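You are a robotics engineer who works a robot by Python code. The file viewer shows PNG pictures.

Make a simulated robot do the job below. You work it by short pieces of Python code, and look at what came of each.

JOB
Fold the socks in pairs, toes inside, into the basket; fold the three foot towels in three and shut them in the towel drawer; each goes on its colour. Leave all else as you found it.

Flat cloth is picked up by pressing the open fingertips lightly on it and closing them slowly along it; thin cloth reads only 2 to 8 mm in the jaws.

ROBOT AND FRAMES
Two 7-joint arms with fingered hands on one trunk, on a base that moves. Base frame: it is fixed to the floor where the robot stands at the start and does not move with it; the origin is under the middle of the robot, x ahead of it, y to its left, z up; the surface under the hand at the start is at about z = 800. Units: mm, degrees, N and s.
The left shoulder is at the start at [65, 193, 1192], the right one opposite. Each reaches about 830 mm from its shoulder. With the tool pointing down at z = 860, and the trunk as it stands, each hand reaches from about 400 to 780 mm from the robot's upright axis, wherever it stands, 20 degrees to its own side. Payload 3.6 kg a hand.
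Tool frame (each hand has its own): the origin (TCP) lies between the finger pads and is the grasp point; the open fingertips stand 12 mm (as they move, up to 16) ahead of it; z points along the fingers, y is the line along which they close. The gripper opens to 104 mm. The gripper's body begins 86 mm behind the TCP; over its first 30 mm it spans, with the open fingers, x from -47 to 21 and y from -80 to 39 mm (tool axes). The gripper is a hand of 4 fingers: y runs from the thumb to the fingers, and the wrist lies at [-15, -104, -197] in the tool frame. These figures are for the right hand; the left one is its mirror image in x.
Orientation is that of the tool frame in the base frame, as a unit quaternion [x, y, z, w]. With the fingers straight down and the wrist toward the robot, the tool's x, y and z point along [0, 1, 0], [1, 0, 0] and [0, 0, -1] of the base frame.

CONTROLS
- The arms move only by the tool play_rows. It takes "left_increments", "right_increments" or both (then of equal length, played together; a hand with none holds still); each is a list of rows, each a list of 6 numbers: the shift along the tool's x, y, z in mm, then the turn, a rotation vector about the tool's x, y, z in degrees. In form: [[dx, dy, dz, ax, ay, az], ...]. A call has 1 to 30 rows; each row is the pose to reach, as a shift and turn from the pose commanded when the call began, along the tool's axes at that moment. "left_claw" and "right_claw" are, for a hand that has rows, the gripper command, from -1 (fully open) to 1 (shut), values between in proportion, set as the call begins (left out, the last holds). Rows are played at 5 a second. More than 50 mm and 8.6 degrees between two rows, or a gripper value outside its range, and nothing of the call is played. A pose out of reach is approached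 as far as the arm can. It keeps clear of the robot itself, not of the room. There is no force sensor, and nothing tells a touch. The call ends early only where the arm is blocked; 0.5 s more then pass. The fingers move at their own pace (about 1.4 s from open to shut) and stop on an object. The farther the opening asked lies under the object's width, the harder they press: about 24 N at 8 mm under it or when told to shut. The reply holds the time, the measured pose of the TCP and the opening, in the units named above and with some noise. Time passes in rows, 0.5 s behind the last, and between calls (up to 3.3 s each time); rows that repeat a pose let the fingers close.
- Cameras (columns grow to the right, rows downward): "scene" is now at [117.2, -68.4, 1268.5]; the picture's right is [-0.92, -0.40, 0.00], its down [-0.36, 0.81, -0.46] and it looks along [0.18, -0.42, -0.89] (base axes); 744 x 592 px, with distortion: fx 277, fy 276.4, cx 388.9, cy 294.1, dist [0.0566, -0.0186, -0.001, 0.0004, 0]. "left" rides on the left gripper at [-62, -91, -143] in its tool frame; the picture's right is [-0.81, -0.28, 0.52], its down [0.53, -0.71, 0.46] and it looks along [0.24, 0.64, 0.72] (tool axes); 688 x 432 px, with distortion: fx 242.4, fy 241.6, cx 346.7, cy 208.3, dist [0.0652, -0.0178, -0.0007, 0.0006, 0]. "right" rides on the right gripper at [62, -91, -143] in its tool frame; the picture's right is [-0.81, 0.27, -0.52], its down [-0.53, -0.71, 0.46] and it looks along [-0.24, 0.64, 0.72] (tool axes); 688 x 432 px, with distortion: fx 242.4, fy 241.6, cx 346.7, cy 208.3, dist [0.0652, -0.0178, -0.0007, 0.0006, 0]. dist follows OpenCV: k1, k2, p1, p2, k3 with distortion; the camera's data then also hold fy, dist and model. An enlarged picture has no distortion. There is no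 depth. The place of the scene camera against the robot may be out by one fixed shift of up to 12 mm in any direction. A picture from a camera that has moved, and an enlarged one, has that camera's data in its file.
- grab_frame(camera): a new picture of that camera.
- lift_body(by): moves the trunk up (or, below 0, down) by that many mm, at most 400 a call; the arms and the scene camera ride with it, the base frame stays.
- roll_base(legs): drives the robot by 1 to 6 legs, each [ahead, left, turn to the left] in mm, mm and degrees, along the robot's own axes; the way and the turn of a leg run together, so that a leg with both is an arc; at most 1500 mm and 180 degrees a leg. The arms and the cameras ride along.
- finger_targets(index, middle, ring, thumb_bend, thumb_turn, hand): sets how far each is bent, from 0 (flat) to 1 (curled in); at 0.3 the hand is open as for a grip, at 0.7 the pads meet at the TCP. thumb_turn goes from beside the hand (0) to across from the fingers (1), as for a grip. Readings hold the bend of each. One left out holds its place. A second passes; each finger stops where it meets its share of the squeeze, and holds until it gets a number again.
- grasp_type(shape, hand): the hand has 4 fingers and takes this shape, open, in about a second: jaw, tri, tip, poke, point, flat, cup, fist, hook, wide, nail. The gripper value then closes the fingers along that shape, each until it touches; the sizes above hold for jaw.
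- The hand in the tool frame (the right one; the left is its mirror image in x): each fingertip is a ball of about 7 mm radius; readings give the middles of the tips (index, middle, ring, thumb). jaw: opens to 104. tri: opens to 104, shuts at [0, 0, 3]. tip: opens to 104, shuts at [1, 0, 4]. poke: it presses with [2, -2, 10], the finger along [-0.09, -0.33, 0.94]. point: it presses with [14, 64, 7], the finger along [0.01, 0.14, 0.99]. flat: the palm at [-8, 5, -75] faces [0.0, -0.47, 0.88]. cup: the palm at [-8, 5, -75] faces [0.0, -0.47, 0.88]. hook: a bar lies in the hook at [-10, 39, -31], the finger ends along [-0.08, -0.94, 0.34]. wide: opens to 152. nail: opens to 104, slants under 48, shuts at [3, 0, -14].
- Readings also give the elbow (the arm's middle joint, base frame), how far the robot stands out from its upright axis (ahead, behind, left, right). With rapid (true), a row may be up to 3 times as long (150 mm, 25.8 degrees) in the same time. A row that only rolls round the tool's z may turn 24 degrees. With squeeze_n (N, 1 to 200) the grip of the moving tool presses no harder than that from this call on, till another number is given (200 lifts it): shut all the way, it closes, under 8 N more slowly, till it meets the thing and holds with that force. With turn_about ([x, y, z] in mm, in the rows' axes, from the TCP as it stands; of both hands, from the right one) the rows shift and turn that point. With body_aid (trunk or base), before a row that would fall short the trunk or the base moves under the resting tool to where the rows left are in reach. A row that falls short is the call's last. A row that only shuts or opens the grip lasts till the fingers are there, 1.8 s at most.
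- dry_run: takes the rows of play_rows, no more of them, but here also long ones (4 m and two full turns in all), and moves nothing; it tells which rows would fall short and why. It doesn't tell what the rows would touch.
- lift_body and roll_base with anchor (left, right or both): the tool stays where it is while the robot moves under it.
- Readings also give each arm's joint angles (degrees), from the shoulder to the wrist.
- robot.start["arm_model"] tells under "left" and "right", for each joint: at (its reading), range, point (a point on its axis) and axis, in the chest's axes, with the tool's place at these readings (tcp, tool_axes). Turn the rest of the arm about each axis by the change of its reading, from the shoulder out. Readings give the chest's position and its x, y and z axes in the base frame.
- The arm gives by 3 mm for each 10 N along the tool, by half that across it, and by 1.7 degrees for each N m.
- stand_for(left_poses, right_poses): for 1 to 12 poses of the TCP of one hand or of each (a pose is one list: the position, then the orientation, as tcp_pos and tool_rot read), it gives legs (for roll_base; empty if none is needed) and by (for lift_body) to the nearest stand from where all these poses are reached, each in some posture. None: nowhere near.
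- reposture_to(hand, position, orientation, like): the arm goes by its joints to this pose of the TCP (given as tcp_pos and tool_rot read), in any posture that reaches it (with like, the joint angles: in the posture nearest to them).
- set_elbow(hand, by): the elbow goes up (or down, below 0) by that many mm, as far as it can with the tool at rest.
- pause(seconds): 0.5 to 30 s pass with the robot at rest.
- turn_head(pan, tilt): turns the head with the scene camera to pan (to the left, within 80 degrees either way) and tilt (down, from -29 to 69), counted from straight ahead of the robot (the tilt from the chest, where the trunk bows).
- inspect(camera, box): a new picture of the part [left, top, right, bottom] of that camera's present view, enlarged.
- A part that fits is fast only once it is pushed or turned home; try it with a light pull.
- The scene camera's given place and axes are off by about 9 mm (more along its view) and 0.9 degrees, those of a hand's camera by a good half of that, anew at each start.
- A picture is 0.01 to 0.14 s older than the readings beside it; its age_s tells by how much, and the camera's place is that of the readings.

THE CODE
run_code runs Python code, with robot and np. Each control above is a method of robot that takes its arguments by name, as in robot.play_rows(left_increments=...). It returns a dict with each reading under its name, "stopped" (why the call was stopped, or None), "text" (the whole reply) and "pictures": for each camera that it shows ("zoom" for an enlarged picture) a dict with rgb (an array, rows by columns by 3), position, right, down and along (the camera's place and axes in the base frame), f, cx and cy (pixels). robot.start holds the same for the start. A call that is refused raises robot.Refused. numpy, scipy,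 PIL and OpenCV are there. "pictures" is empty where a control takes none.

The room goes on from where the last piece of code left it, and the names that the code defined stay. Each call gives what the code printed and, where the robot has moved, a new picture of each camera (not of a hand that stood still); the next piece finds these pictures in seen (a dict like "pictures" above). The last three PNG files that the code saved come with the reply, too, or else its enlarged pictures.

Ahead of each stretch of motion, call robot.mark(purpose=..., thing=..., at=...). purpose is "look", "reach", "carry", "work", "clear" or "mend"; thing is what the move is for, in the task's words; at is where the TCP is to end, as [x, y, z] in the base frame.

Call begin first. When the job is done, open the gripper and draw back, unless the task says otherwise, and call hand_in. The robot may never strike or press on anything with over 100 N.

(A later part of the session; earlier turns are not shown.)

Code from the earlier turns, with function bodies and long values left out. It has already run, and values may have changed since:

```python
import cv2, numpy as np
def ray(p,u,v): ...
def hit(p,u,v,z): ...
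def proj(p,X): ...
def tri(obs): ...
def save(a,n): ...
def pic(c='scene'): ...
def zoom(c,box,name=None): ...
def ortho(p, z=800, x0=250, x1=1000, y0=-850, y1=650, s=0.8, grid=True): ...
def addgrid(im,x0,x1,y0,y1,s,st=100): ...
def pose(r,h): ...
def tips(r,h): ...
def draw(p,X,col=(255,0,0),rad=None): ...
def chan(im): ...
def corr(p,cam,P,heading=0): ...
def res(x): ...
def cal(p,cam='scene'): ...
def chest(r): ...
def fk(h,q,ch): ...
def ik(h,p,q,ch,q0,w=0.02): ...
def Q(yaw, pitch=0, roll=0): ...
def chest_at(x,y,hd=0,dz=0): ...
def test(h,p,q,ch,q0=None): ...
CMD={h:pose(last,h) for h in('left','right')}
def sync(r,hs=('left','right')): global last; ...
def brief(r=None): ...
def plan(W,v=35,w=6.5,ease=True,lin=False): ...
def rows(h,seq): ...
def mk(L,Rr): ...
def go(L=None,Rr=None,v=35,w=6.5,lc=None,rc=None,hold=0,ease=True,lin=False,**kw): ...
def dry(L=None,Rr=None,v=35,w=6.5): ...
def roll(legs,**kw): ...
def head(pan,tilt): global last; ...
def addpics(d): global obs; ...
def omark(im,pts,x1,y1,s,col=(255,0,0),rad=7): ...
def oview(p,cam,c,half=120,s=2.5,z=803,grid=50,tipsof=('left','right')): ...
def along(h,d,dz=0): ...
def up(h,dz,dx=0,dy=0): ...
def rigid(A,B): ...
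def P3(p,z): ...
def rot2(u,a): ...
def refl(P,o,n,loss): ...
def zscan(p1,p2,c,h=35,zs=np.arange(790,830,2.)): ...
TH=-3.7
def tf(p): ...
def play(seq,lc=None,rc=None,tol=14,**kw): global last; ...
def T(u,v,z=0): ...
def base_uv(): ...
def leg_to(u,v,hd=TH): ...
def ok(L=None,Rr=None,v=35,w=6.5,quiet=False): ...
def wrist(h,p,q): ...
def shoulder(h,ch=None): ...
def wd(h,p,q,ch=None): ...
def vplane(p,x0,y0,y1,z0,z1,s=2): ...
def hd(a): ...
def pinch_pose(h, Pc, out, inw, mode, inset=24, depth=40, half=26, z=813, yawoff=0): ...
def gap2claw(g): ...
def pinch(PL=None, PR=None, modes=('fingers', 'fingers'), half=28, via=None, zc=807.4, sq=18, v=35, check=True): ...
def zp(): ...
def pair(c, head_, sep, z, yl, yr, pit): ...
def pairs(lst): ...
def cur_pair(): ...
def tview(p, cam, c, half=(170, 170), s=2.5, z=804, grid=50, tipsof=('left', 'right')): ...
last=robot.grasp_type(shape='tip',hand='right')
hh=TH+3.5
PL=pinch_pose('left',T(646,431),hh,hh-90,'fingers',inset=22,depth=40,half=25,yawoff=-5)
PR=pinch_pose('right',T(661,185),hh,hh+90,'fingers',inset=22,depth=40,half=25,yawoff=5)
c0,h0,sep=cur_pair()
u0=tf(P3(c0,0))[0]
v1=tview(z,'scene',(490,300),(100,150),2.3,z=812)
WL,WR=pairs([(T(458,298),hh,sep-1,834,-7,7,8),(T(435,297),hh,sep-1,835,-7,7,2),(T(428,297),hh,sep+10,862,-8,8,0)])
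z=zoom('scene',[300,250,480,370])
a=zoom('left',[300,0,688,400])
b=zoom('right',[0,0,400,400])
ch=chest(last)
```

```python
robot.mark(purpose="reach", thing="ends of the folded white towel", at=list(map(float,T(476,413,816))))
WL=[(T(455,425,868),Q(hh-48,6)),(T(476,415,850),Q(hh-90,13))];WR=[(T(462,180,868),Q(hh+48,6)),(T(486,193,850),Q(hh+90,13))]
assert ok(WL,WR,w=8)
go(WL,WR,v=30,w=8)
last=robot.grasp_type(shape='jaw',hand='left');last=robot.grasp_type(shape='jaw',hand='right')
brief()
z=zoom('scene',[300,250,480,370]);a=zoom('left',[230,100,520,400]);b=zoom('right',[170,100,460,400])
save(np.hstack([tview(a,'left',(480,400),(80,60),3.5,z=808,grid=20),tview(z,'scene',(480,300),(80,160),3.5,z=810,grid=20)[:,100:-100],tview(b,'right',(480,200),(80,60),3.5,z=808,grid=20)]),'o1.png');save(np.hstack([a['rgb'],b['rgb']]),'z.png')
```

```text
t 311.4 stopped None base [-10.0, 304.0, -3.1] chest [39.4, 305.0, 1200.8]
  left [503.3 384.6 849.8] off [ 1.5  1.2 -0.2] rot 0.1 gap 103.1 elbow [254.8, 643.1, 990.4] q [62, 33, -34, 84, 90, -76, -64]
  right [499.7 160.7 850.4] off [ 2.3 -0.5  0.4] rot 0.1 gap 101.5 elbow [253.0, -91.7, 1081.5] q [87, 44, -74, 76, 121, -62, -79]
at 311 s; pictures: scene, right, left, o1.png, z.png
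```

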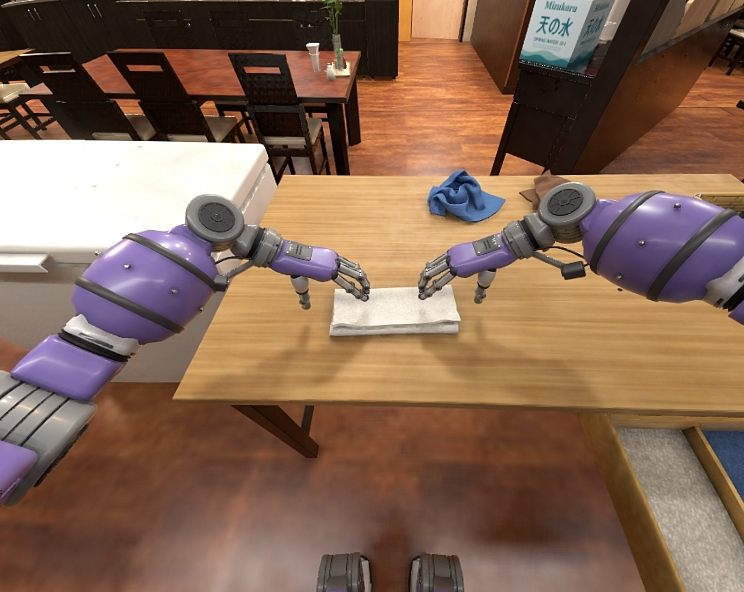

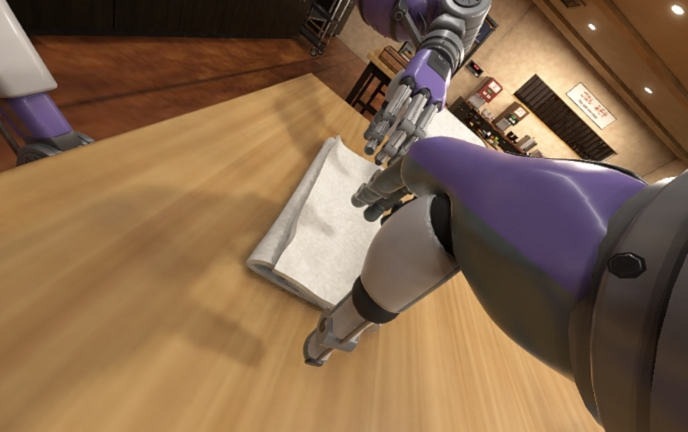

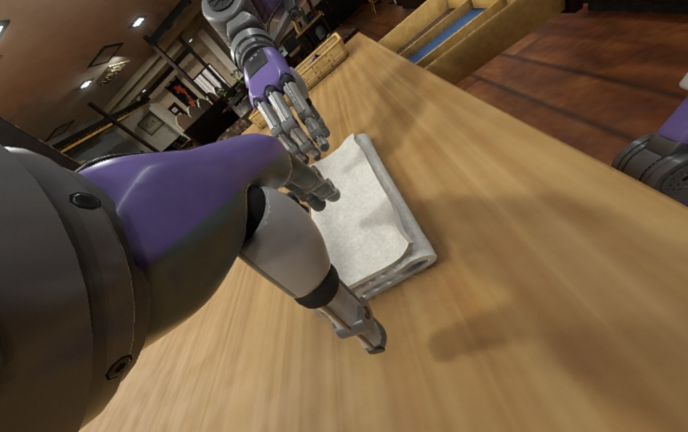

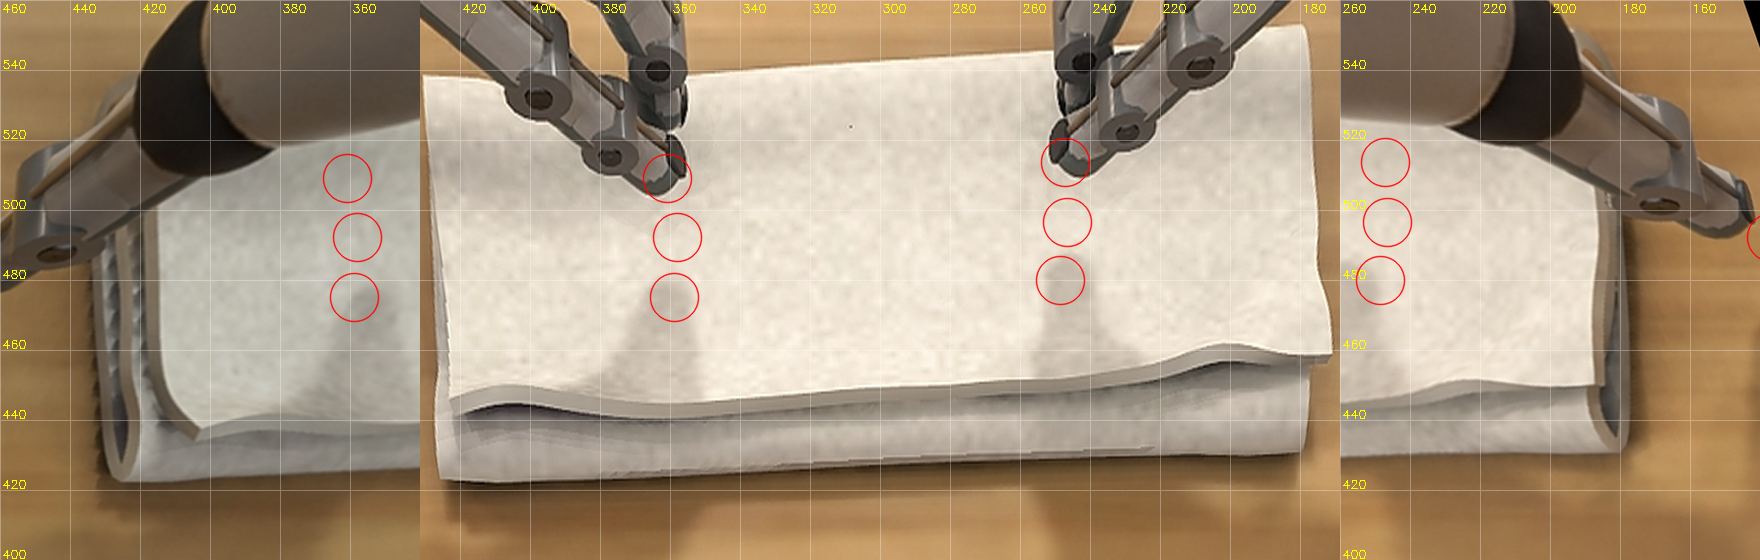

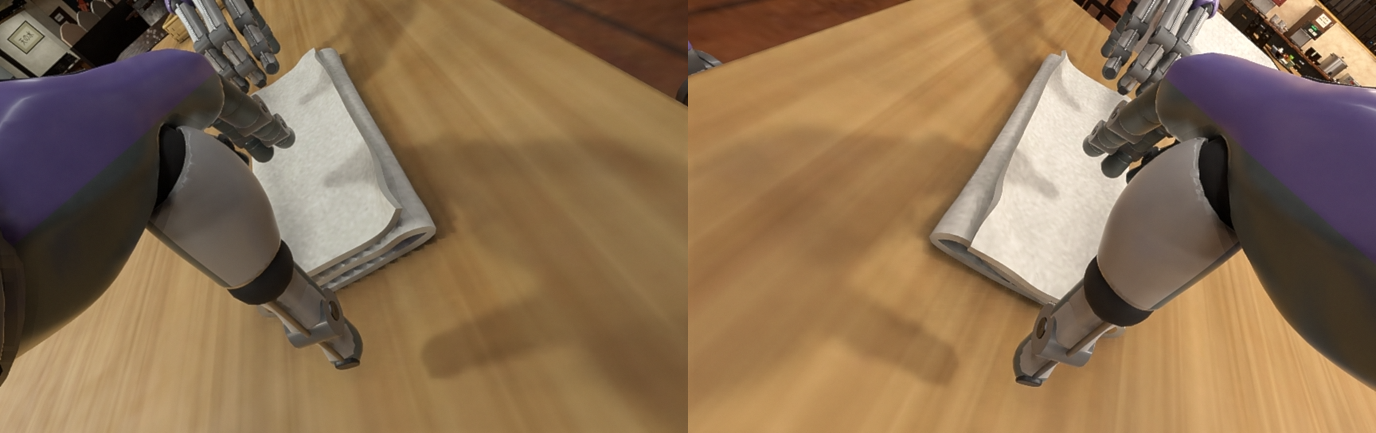

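```python
PL=(T(474,413,816),Q(hh-90,13));PR=(T(484,196,816),Q(hh+90,13))
pinch(PL,PR,modes=('thumb','thumb'),half=29,sq=20,zc=806.5)
brief();print(tips(last,'left')[:,2],tips(last,'right')[:,2])
a=zoom('left',[270,160,470,360]);b=zoom('right',[220,160,420,360]);save(np.hstack([a['rgb'],b['rgb']]),'z.png');z=zoom('scene',[310,260,470,360]);save(z['rgb'],'z2.png')
```

```text
left outer tip z 810.4 tips z [823.3 823.3 826.8 810.4] off 4.9 dz -3.0
right outer tip z 810.1 tips z [823.5 823.9 826.8 810.1] off 4.9 dz -3.0
left [500.9 360.8 819.6] gap 3.7 [[-1.9, 5.6, 3.3], [11.2, 5.1, 4.1], [27.8, 1.7, 0.6], [-0.5, -11.2, 0.9]]
right [498.2 184.2 818.5] gap 6.2 [[9.7, 8.9, 4.6], [-11.2, 7.4, 2.9], [-27.0, 2.7, 0.8], [3.7, -8.8, 1.1]]
t 314.8 stopped None base [-10.0, 304.0, -3.1] chest [36.1, 303.6, 1202.2]
  left [500.9 360.8 819.6] off [ 1.3 -0.8  6.6] rot 0.5 gap 3.7 elbow [250.6, 628.9, 978.0] q [61, 30, -36, 81, 87, -73, -67]
  right [498.2 184.2 818.5] off [ 2.5 -0.2  5.5] rot 0.3 gap 6.2 elbow [259.2, -77.5, 1058.3] q [83, 40, -74, 74, 118, -59, -80]
[817.686 816.83  819.493 816.12 ] [816.024 817.405 818.427 815.406]
at 315 s; pictures: scene, right, left, z.png, z2.png
```

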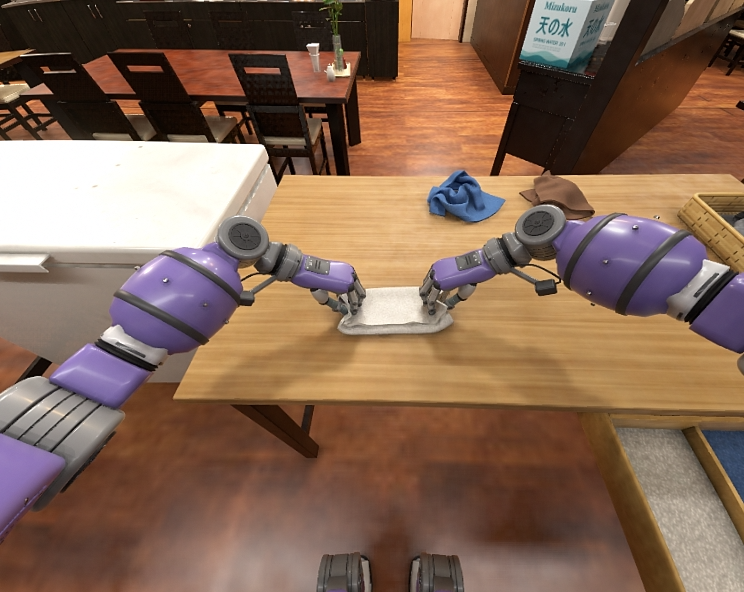

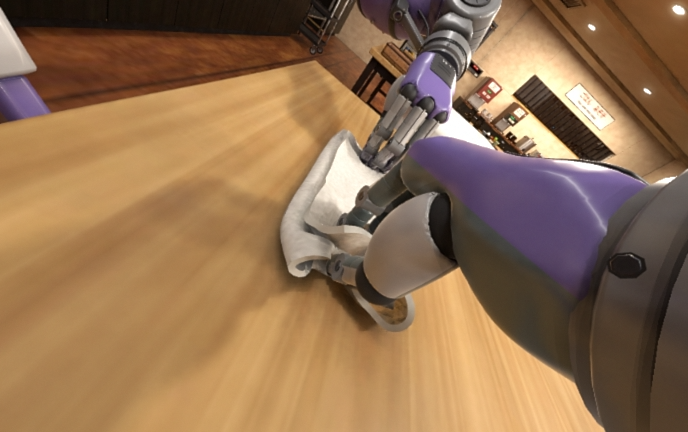

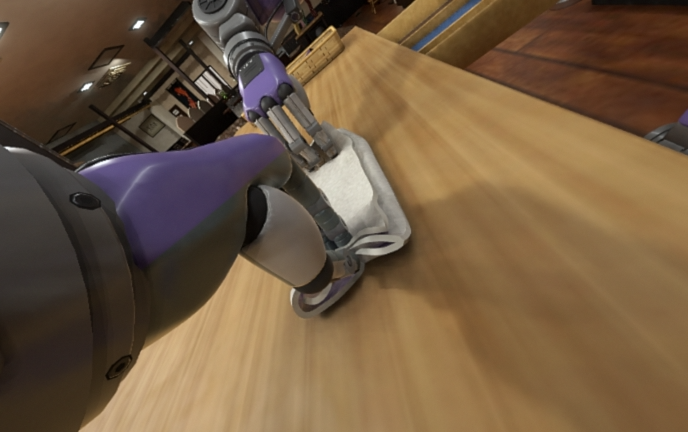

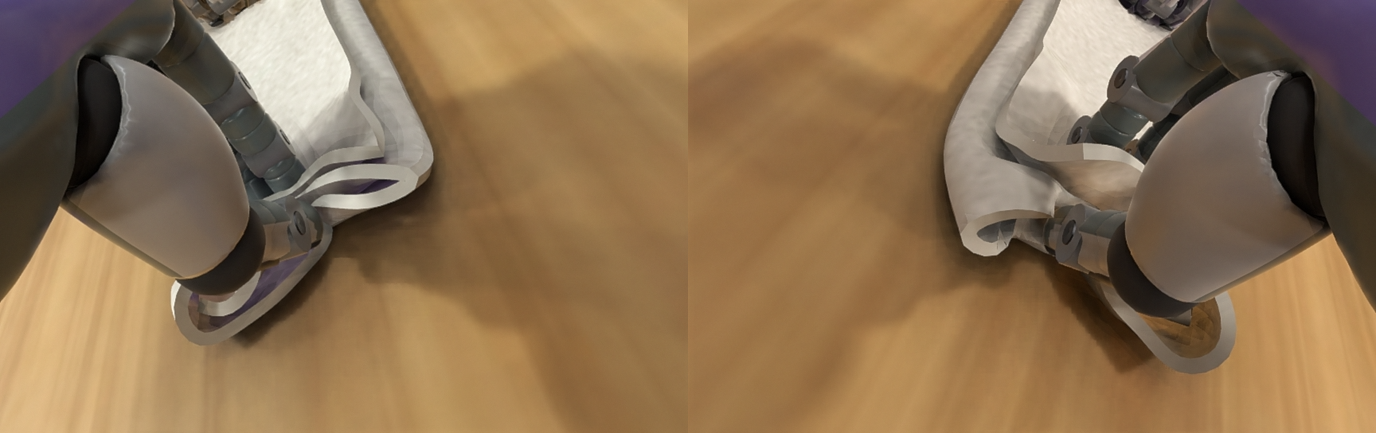

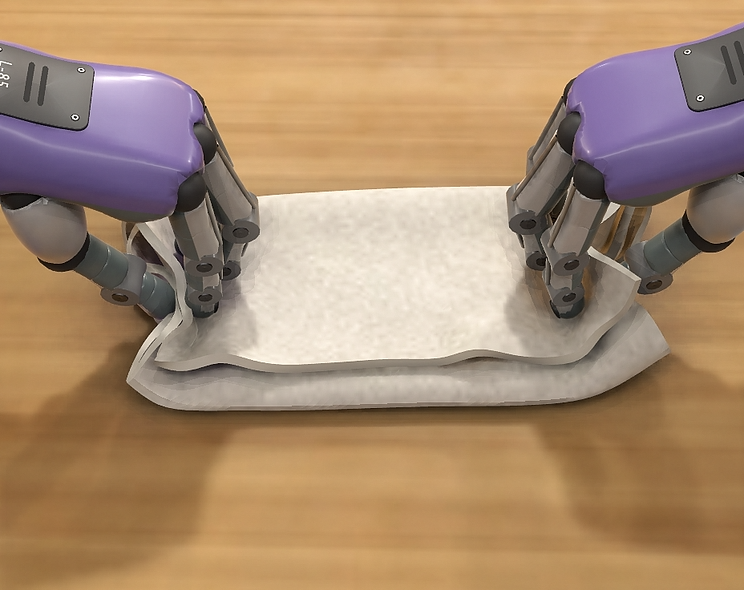

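```python
import inspect as _ins
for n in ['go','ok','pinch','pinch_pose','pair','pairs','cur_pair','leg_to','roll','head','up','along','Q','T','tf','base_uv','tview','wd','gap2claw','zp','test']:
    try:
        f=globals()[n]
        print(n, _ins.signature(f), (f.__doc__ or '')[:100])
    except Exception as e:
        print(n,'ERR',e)
print(brief(last) if True else '')
print(base_uv())
print(CMD)
```

```text
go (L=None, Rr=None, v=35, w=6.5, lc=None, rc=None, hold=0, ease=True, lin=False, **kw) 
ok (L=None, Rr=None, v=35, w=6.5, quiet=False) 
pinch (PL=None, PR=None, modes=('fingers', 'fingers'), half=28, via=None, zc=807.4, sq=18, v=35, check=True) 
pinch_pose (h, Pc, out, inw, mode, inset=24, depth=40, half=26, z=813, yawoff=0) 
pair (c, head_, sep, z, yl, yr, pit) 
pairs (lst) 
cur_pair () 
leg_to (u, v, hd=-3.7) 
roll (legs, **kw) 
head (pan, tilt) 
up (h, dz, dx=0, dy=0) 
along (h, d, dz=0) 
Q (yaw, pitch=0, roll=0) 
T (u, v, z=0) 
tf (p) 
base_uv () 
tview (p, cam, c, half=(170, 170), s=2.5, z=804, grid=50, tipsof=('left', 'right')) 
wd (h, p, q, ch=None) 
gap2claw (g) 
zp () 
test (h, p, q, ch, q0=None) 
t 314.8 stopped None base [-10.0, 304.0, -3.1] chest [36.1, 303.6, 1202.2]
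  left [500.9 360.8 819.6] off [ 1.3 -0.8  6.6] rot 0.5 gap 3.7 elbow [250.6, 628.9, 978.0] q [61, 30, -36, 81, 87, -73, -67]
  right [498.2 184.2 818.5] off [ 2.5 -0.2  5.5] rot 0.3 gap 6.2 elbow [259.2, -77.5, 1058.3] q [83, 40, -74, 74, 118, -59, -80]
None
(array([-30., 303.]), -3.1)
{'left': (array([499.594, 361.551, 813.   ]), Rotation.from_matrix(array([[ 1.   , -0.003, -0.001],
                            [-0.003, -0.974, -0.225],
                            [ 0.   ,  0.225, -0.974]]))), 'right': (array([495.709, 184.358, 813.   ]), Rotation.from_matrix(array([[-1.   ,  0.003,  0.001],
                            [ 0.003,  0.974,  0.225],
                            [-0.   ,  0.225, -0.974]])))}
at 315 s; pictures: none, as the robot has not moved
```

```python
import dis
ps=pic('scene'); pl=pic('left'); pr=pic('right')
save(ps['rgb'],'s.png'); save(pl['rgb'],'l.png'); save(pr['rgb'],'r.png')
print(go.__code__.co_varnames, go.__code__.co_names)
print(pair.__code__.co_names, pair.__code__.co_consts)
print(pair((500,272),0,177,830,-90,90,13))
```

```text
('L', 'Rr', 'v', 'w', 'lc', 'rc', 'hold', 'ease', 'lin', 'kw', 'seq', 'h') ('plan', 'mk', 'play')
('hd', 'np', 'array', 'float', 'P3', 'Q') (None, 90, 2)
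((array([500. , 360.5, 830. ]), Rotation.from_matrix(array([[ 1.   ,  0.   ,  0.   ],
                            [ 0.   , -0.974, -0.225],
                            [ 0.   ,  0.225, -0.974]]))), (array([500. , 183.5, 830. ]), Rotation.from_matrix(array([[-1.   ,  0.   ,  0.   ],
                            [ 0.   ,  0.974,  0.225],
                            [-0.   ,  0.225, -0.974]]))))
at 315 s; pictures: s.png, l.png, r.png
```

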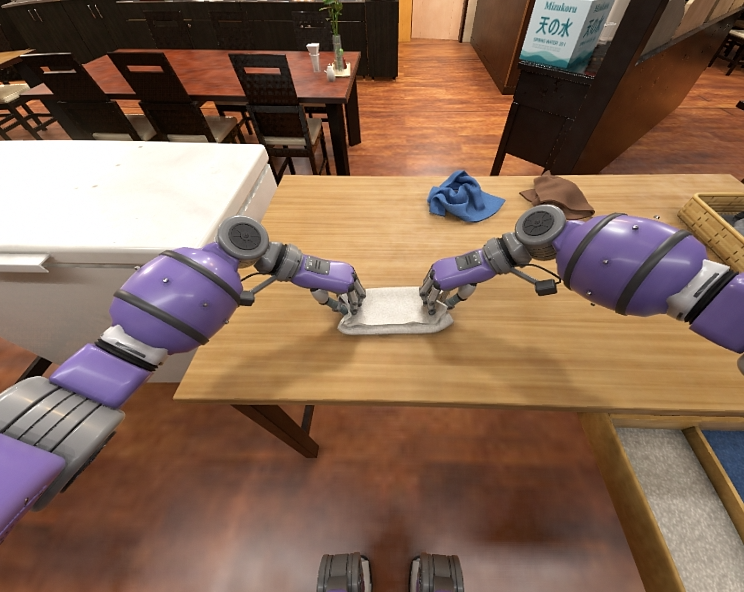

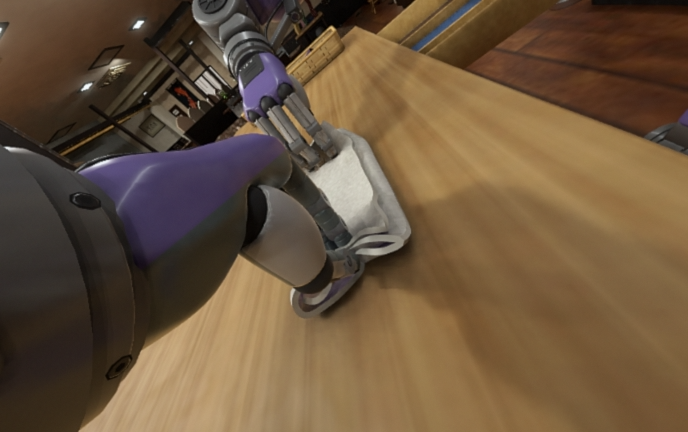

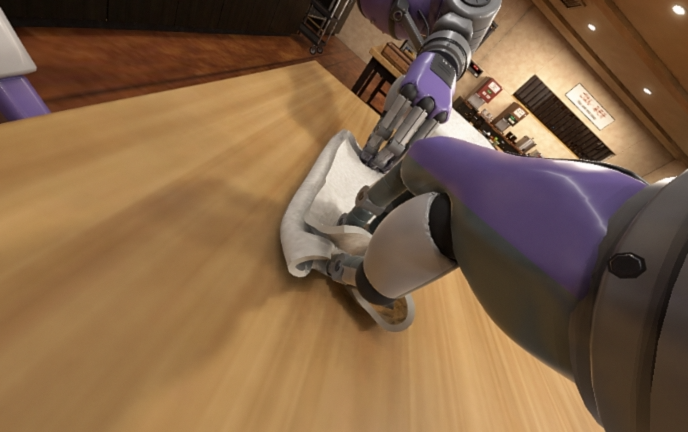

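```python
pL=CMD['left'][0].copy(); pR=CMD['right'][0].copy()
robot.mark(purpose='carry',thing='white foot towel',at=[float(x) for x in (pL+pR)/2+np.array([-10,0,80])])
L=[(pL+np.array([0,0,15]),None),(pL+np.array([-10,0,80]),None)]
Rr=[(pR+np.array([0,0,15]),None),(pR+np.array([-10,0,80]),None)]
go(L,Rr,v=18,squeeze_n=12)
brief(last)
z=zoom('scene',[300,220,500,380])
```

```text
t 316.6 stopped None base [-10.0, 304.0, -3.1] chest [37.7, 304.4, 1199.5]
  left [490.2 361.2 890.9] off [ 0.6 -0.4 -2.1] rot 0.1 gap 0.0 elbow [257.3, 644.1, 997.3] q [64, 33, -34, 92, 88, -78, -55]
  right [486.6 185.9 893.2] off [0.9 1.5 0.2] rot 0.2 gap 1.2 elbow [251.9, -105.6, 1093.4] q [90, 46, -74, 86, 118, -60, -69]
at 317 s; pictures: scene, right, left, 415_zoom.png
```

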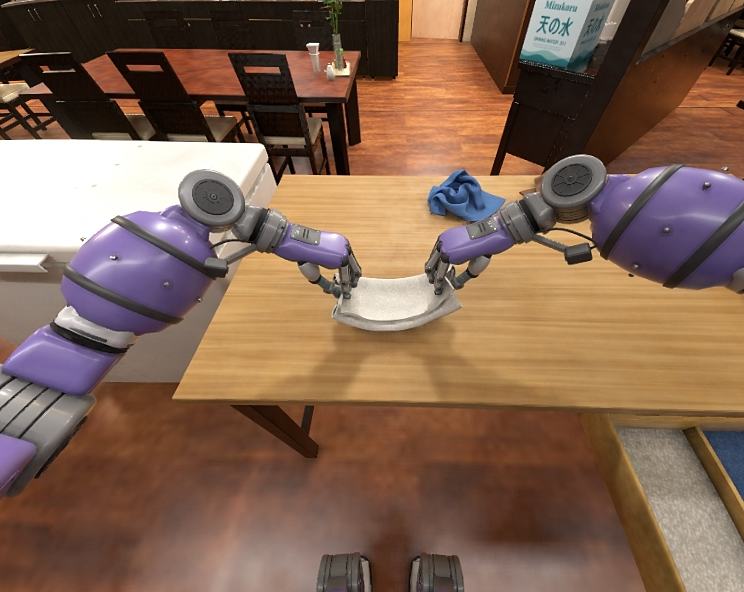

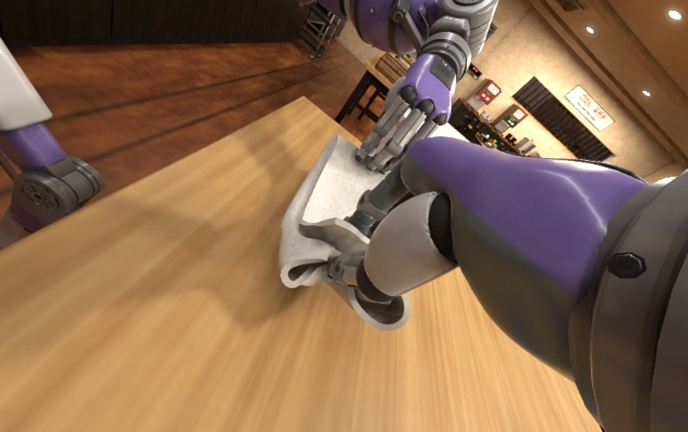

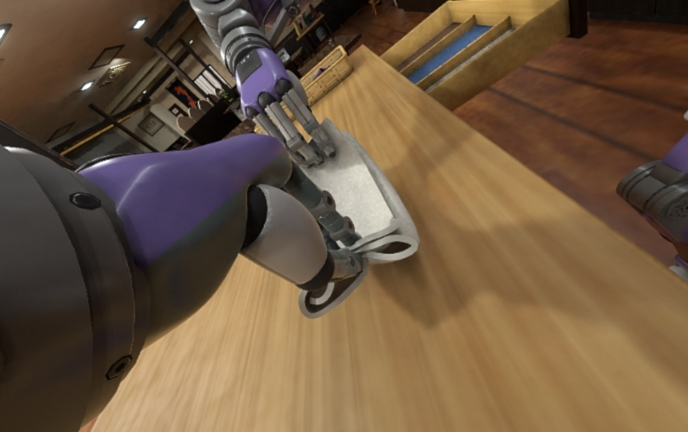

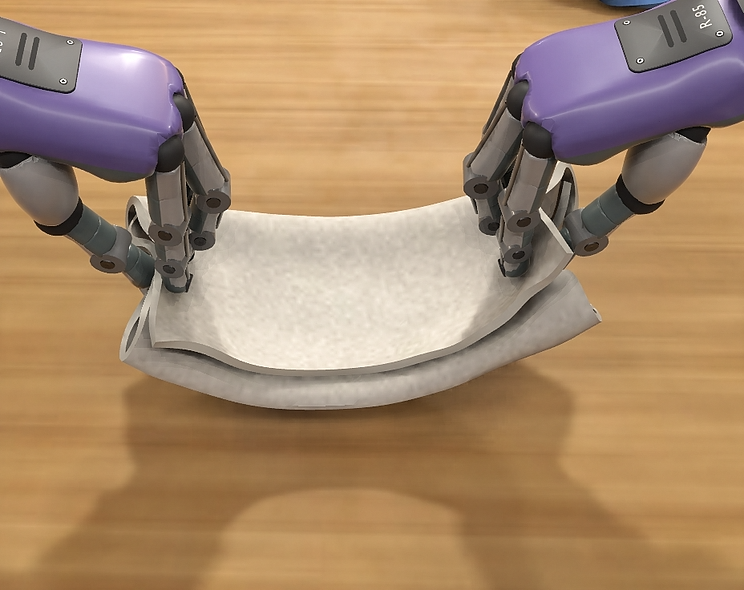

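```python
z=zoom('right',[260,190,430,340]); z2=zoom('left',[280,190,440,330]); z3=zoom('scene',[400,250,490,335])
print(tips('left'),tips('right'))
```

```text
Traceback (most recent call last):
  File "code113", line 2, in <module>
    print(tips('left'),tips('right'))
          ~~~~^^^^^^^^
TypeError: tips() missing 1 required positional argument: 'h'
at 317 s; pictures: 417_zoom.png, 418_zoom.png, 419_zoom.png
```

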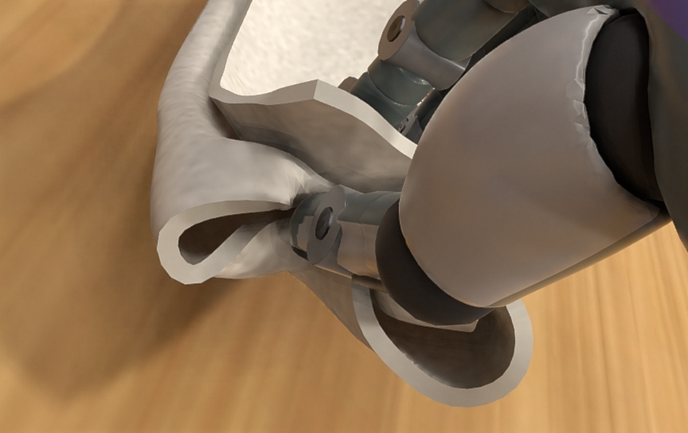

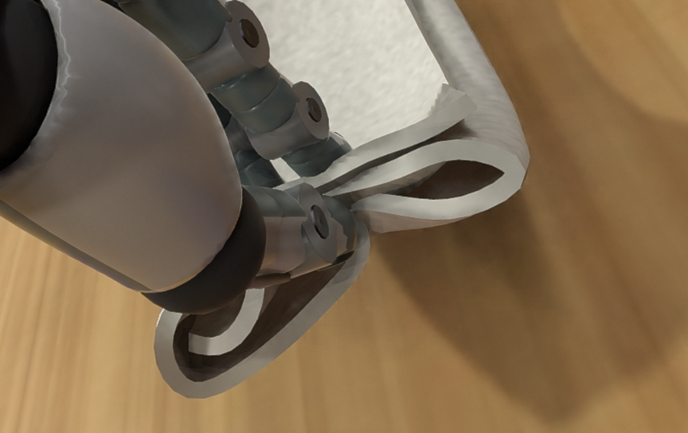

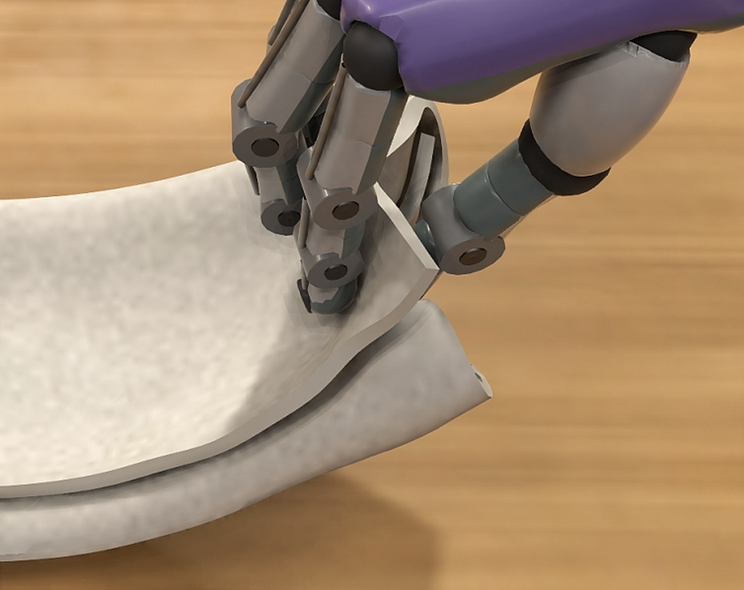

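```python
print(leg_to(85,260,TH-90), leg_to(85,260,-3.1))
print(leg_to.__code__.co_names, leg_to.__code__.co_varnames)
dis.dis(leg_to)
print(last['text'][:1500])
```

```text
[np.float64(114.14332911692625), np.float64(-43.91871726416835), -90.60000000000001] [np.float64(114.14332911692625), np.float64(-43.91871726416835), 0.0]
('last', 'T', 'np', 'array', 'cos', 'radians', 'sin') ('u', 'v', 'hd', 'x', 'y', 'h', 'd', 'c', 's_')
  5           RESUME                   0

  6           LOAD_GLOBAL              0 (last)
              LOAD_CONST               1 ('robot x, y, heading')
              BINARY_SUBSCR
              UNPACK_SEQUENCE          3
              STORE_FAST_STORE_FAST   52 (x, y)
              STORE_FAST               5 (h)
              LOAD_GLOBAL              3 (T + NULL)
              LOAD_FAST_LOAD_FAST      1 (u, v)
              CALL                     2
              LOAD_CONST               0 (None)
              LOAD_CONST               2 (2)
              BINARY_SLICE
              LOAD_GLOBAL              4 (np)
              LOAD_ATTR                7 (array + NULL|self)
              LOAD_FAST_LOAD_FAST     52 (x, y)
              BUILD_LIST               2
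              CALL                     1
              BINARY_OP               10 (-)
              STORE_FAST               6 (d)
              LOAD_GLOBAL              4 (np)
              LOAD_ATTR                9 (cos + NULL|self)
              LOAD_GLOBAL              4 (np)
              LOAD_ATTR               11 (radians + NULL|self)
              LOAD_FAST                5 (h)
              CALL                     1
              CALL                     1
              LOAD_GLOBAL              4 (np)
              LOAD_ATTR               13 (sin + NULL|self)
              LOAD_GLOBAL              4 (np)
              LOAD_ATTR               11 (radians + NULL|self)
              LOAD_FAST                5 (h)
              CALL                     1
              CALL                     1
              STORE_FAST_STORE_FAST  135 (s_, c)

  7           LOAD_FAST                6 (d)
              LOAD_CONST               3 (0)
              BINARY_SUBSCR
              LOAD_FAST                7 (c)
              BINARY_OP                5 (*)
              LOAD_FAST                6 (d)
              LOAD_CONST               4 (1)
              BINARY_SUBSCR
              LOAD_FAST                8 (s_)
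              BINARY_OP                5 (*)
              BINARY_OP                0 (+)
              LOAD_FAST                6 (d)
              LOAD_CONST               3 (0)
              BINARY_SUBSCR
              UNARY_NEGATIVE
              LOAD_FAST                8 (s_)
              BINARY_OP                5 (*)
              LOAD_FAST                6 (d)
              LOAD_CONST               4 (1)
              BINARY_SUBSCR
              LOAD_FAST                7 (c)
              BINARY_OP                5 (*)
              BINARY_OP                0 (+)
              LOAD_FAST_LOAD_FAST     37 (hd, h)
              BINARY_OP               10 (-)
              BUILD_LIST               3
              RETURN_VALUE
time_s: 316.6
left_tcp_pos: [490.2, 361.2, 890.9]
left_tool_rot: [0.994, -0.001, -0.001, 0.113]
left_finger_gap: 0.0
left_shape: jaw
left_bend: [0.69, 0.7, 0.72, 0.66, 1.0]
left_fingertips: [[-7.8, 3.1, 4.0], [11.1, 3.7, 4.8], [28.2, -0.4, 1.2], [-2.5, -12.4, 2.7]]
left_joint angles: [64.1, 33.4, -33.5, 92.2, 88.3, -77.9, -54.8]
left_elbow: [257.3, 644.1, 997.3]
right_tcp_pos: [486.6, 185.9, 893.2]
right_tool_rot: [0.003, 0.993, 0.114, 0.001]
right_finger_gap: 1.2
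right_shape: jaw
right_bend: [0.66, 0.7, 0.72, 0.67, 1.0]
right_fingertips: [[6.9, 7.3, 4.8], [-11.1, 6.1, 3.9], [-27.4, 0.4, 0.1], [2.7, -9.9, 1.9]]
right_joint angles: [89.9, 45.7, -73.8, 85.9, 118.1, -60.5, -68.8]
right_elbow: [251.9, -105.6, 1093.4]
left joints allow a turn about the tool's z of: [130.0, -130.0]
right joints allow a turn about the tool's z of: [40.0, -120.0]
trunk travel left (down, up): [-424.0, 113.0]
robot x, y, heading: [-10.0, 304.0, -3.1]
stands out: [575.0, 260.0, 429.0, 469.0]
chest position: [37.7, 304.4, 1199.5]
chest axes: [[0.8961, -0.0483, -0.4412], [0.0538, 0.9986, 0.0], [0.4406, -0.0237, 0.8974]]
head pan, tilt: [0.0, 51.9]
at 317 s; pictures: none, as the robot has not moved
```

```python
def arc_to(u,v,h):
    a,l,t=leg_to(u,v,h); th=np.radians(t)
    if abs(th)<1e-3: return [float(a),float(l),float(t)]
    M=np.array([[np.sin(th),-(1-np.cos(th))],[1-np.cos(th),np.sin(th)]])/th
    x=np.linalg.solve(M,[a,l]); return [float(x[0]),float(x[1]),float(t)]
lg=arc_to(85,275,TH-90); print(lg)
robot.mark(purpose='carry',thing='white foot towel',at=[float(x) for x in T(150,-163,695)])
roll([lg]); brief(last); print(base_uv(), tf(CMD['left'][0]), tf(CMD['right'][0]))
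```

```text
[112.29315045200788, 67.74322300280568, -90.60000000000001]
t 320.8 stopped None base [100.0, 269.6, -94.4] chest [99.3, 225.4, 1199.7]
  left [ 149.3 -227.3  892.2] off [0. 0. 0.] rot 0.0 gap 0.0 elbow [437.4, -2.8, 994.9] q [64, 33, -34, 92, 88, -78, -55]
  right [ -28.7 -221.1  893.7] off [0. 0. 0.] rot 0.0 gap 0.0 elbow [-314.5, 16.2, 1097.3] q [91, 46, -76, 86, 119, -60, -69]
(array([ 82., 275.]), -94.4) [ 164. -217.  892.] [ -14. -222.  894.]
at 321 s; pictures: scene, right, left
```

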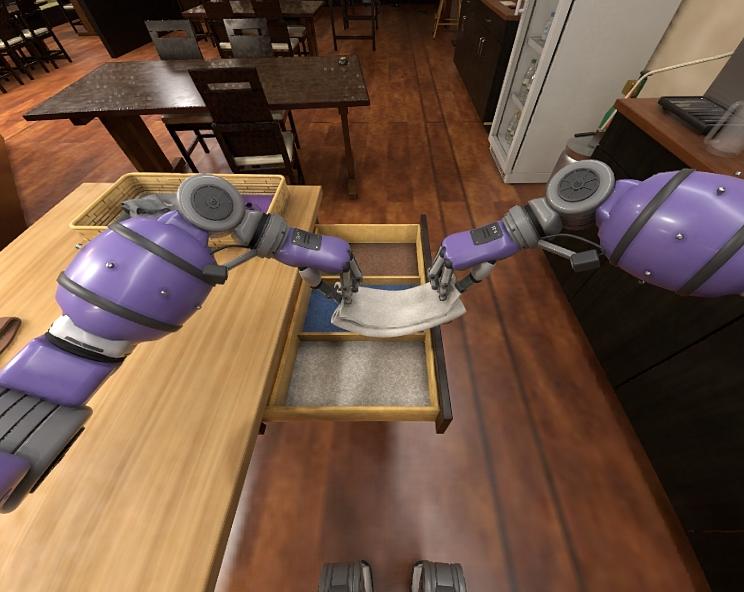

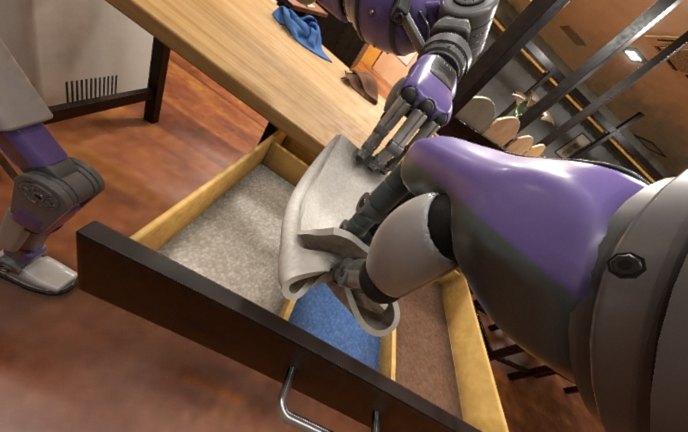

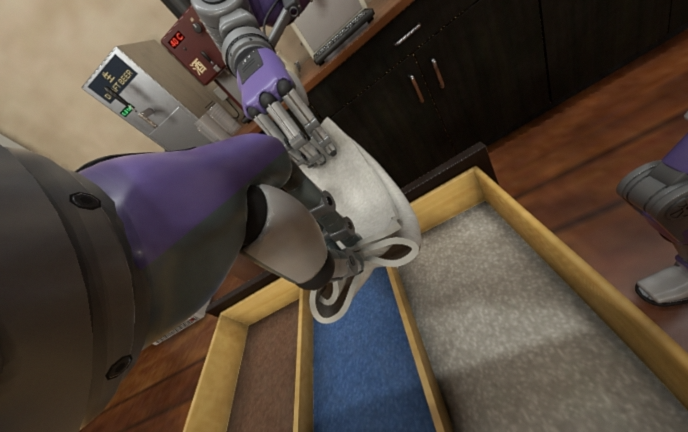

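```python
import cv2
def overlay(p,cam,segs,scale=2,box=None):
    c=cal(p,cam); img=cv2.resize(p['rgb'],None,fx=scale,fy=scale,interpolation=cv2.INTER_CUBIC).copy()
    for A,B,col in segs:
        P=np.linspace(A,B,20); uv=np.array([proj(c,x) for x in P]).reshape(-1,2)*scale+(scale-1)/2
        cv2.polylines(img,[uv.astype(np.int32)],False,col,1)
    if box is not None: img=img[box[1]*scale:box[3]*scale,box[0]*scale:box[2]*scale]
    return img
def drawer_segs():
    S=[]
    for v0,v1 in [(-79,-246),(-254,-424),(-432,-602)]:
        pts=[T(-2,v0,675),T(303,v0,675),T(303,v1,675),T(-2,v1,675)]
        for i in range(4): S.append((pts[i],pts[(i+1)%4],(255,0,0)))
    S.append((T(300,300,800),T(300,-730,800),(0,255,0)))
    S.append((T(-2,-49,766),T(-2,-624,766),(0,255,255)))
    S.append((T(-2,-79,737),T(303,-79,737),(255,255,0)))
    return S
ps=pic('scene'); pr=pic('right'); pl=pic('left')
save(overlay(ps,'scene',drawer_segs(),3,(230,190,500,450)),'o1.png')
save(overlay(pr,'right',drawer_segs(),2,(50,50,550,432)),'o2.png')
save(overlay(pl,'left',drawer_segs(),2,(150,100,688,432)),'o3.png')
vc=-163
L=[(T(236,vc,800),Q(TH+180,-12)),(T(240,vc,730),Q(TH+180,-20)),(T(241,vc,695),Q(TH+180,-20))]
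Rr=[(T(58,vc,800),Q(TH,-8)),(T(60,vc,730),Q(TH,-15)),(T(59,vc,695),Q(TH,-15))]
print(ok(L,Rr))
```

```text
True
at 321 s; pictures: scene, o1.png, o2.png, o3.png
```

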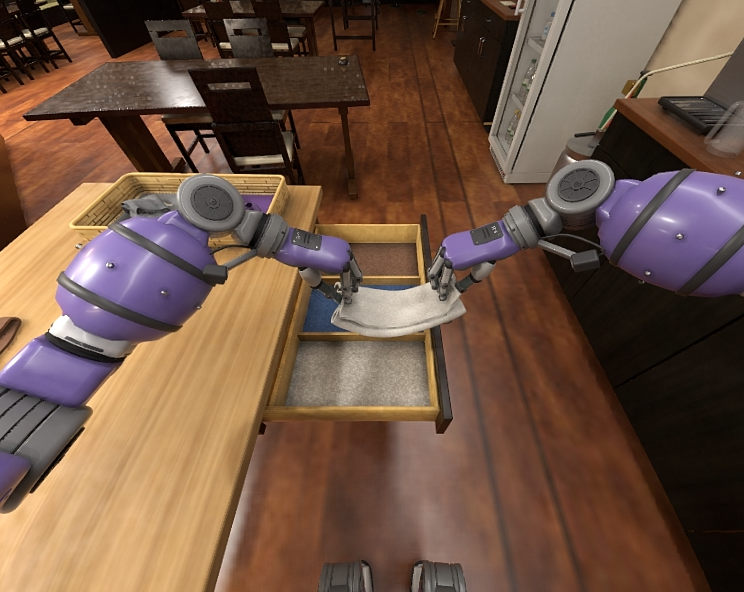

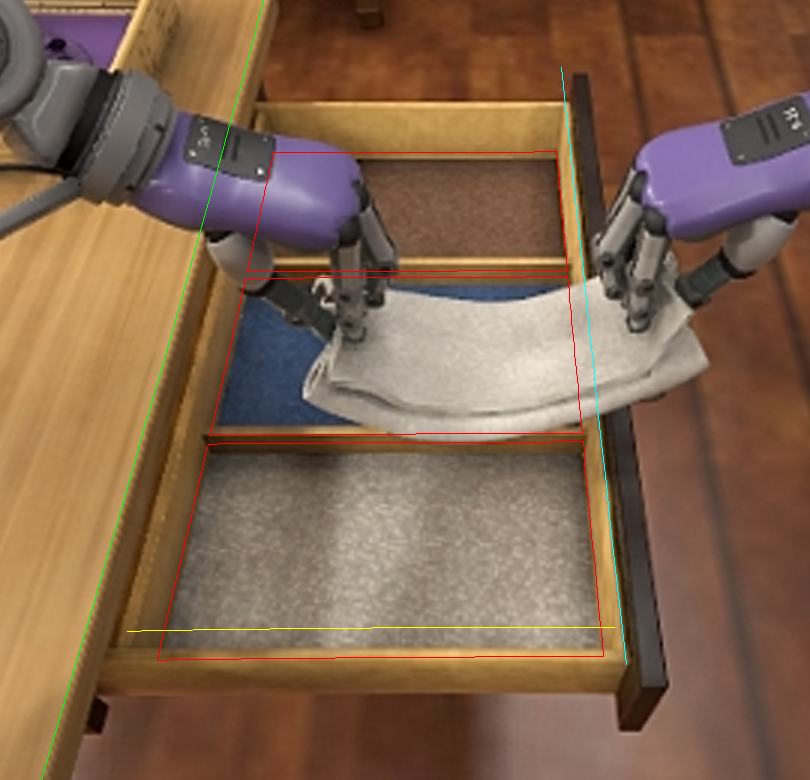

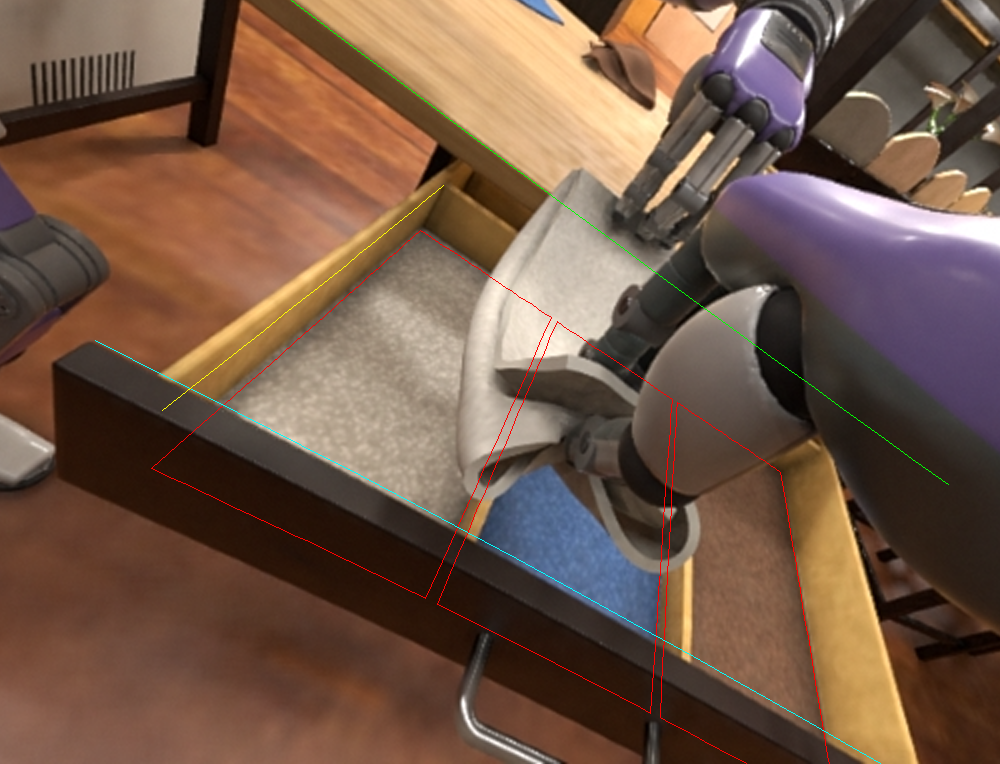

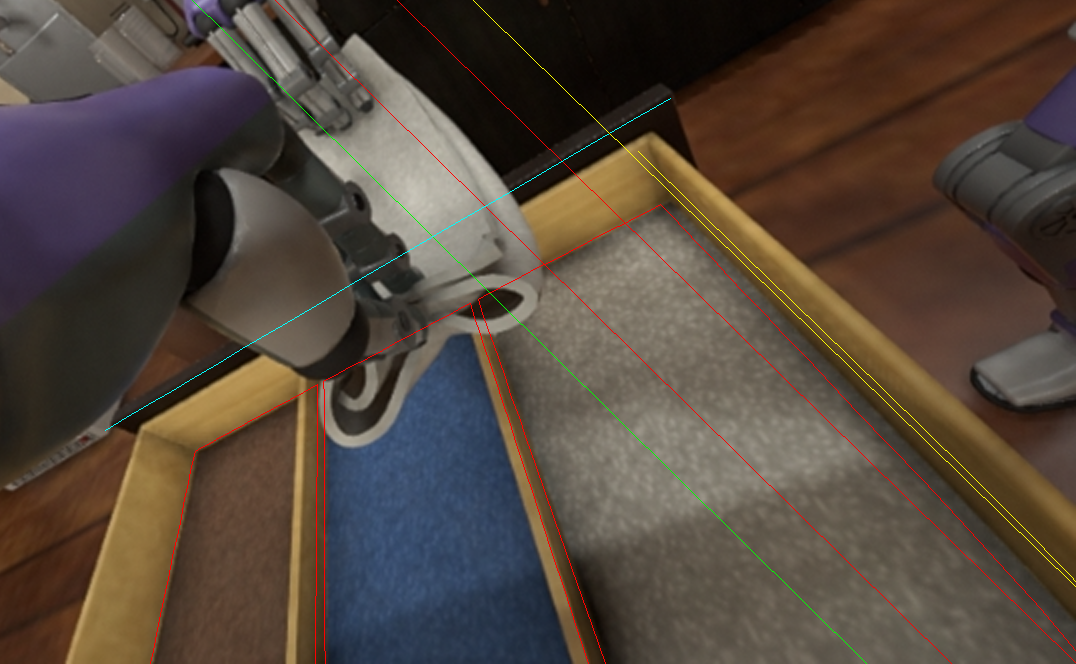

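```python
vc=-163
L=[(T(225,vc-10,850),Q(TH+180,-5)),(T(238,vc,780),Q(TH+180,-18)),(T(240,vc,722),Q(TH+180,-21))]
Rr=[(T(48,vc-10,850),Q(TH,-3)),(T(61,vc,780),Q(TH,-14)),(T(62,vc,722),Q(TH,-18))]
go(L,Rr,v=28); brief(last)
z=zoom('scene',[260,290,470,440])
```

```text
t 323.0 stopped None base [100.0, 269.6, -94.4] chest [99.5, 225.4, 1200.2]
  left [ 226.1 -180.3  720.2] off [-2.9 -2.2 -1.8] rot 0.2 gap 0.0 elbow [441.9, 24.3, 973.9] q [58, 35, -51, 90, 59, -77, -51]
  right [  52.1 -167.4  721.1] off [ 0.7 -0.7 -0.9] rot 0.2 gap 0.0 elbow [-208.7, -36.3, 1057.4] q [91, 24, -101, 84, 77, -51, -28]
at 323 s; pictures: scene, right, left, 428_zoom.png
```

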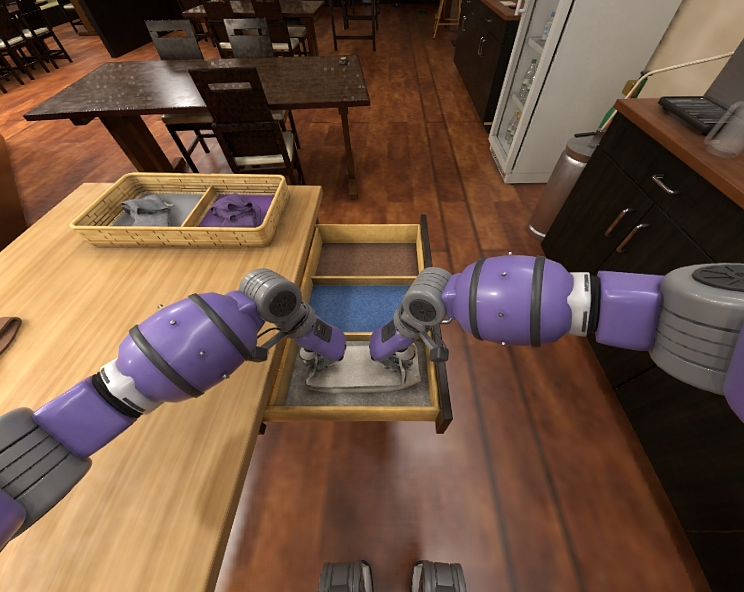

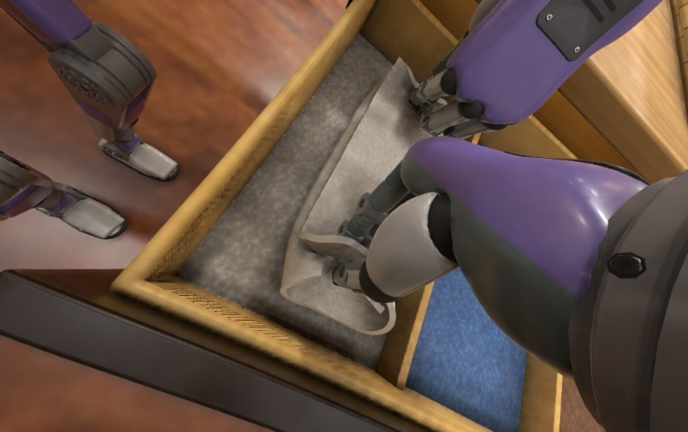

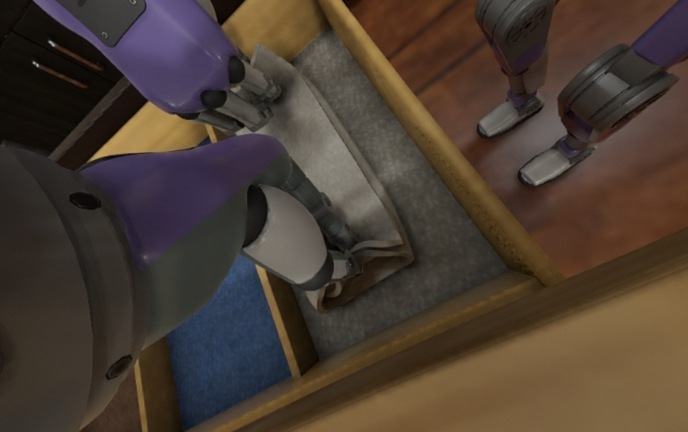

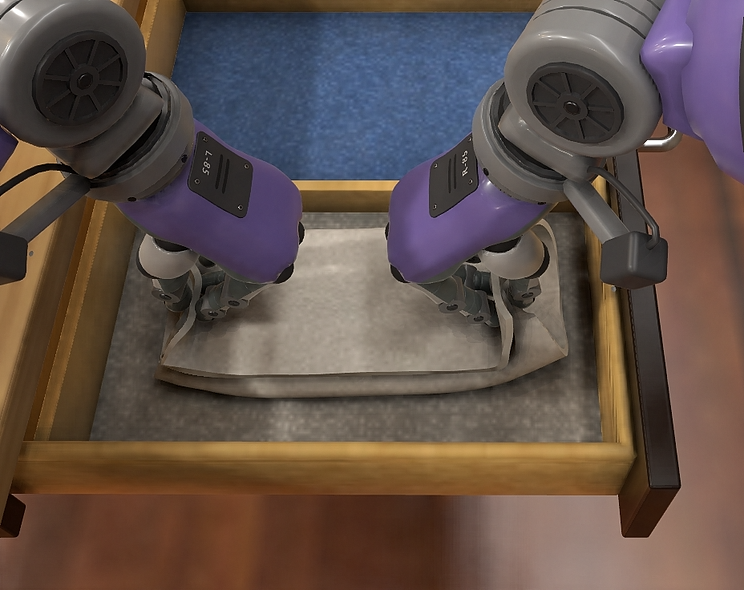

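```python
L=[(T(244,vc+3,699),Q(TH+180,-21))]
Rr=[(T(61,vc+3,698),Q(TH,-18))]
go(L,Rr,v=12)
robot.mark(purpose='clear',thing='white foot towel',at=[float(x) for x in T(150,vc,850)])
c=gap2claw(30)
go([(T(242,vc+3,701),None)],[(T(63,vc+3,700),None)],lc=c,rc=c,hold=3)
brief(last)
z=zoom('scene',[260,290,470,440])
```

```text
t 325.5 stopped None base [100.0, 269.6, -94.4] chest [98.7, 226.5, 1199.1]
  left [ 231.7 -175.8  704.1] off [ 0.5 -0.5  3.1] rot 0.4 gap 35.9 elbow [440.0, 29.4, 971.2] q [57, 35, -52, 88, 58, -75, -53]
  right [  53.1 -165.   703.1] off [ 0.6 -1.3  3.1] rot 0.5 gap 36.1 elbow [-204.7, -34.7, 1045.0] q [88, 22, -101, 82, 76, -49, -29]
at 326 s; pictures: scene, right, left, 432_zoom.png
```

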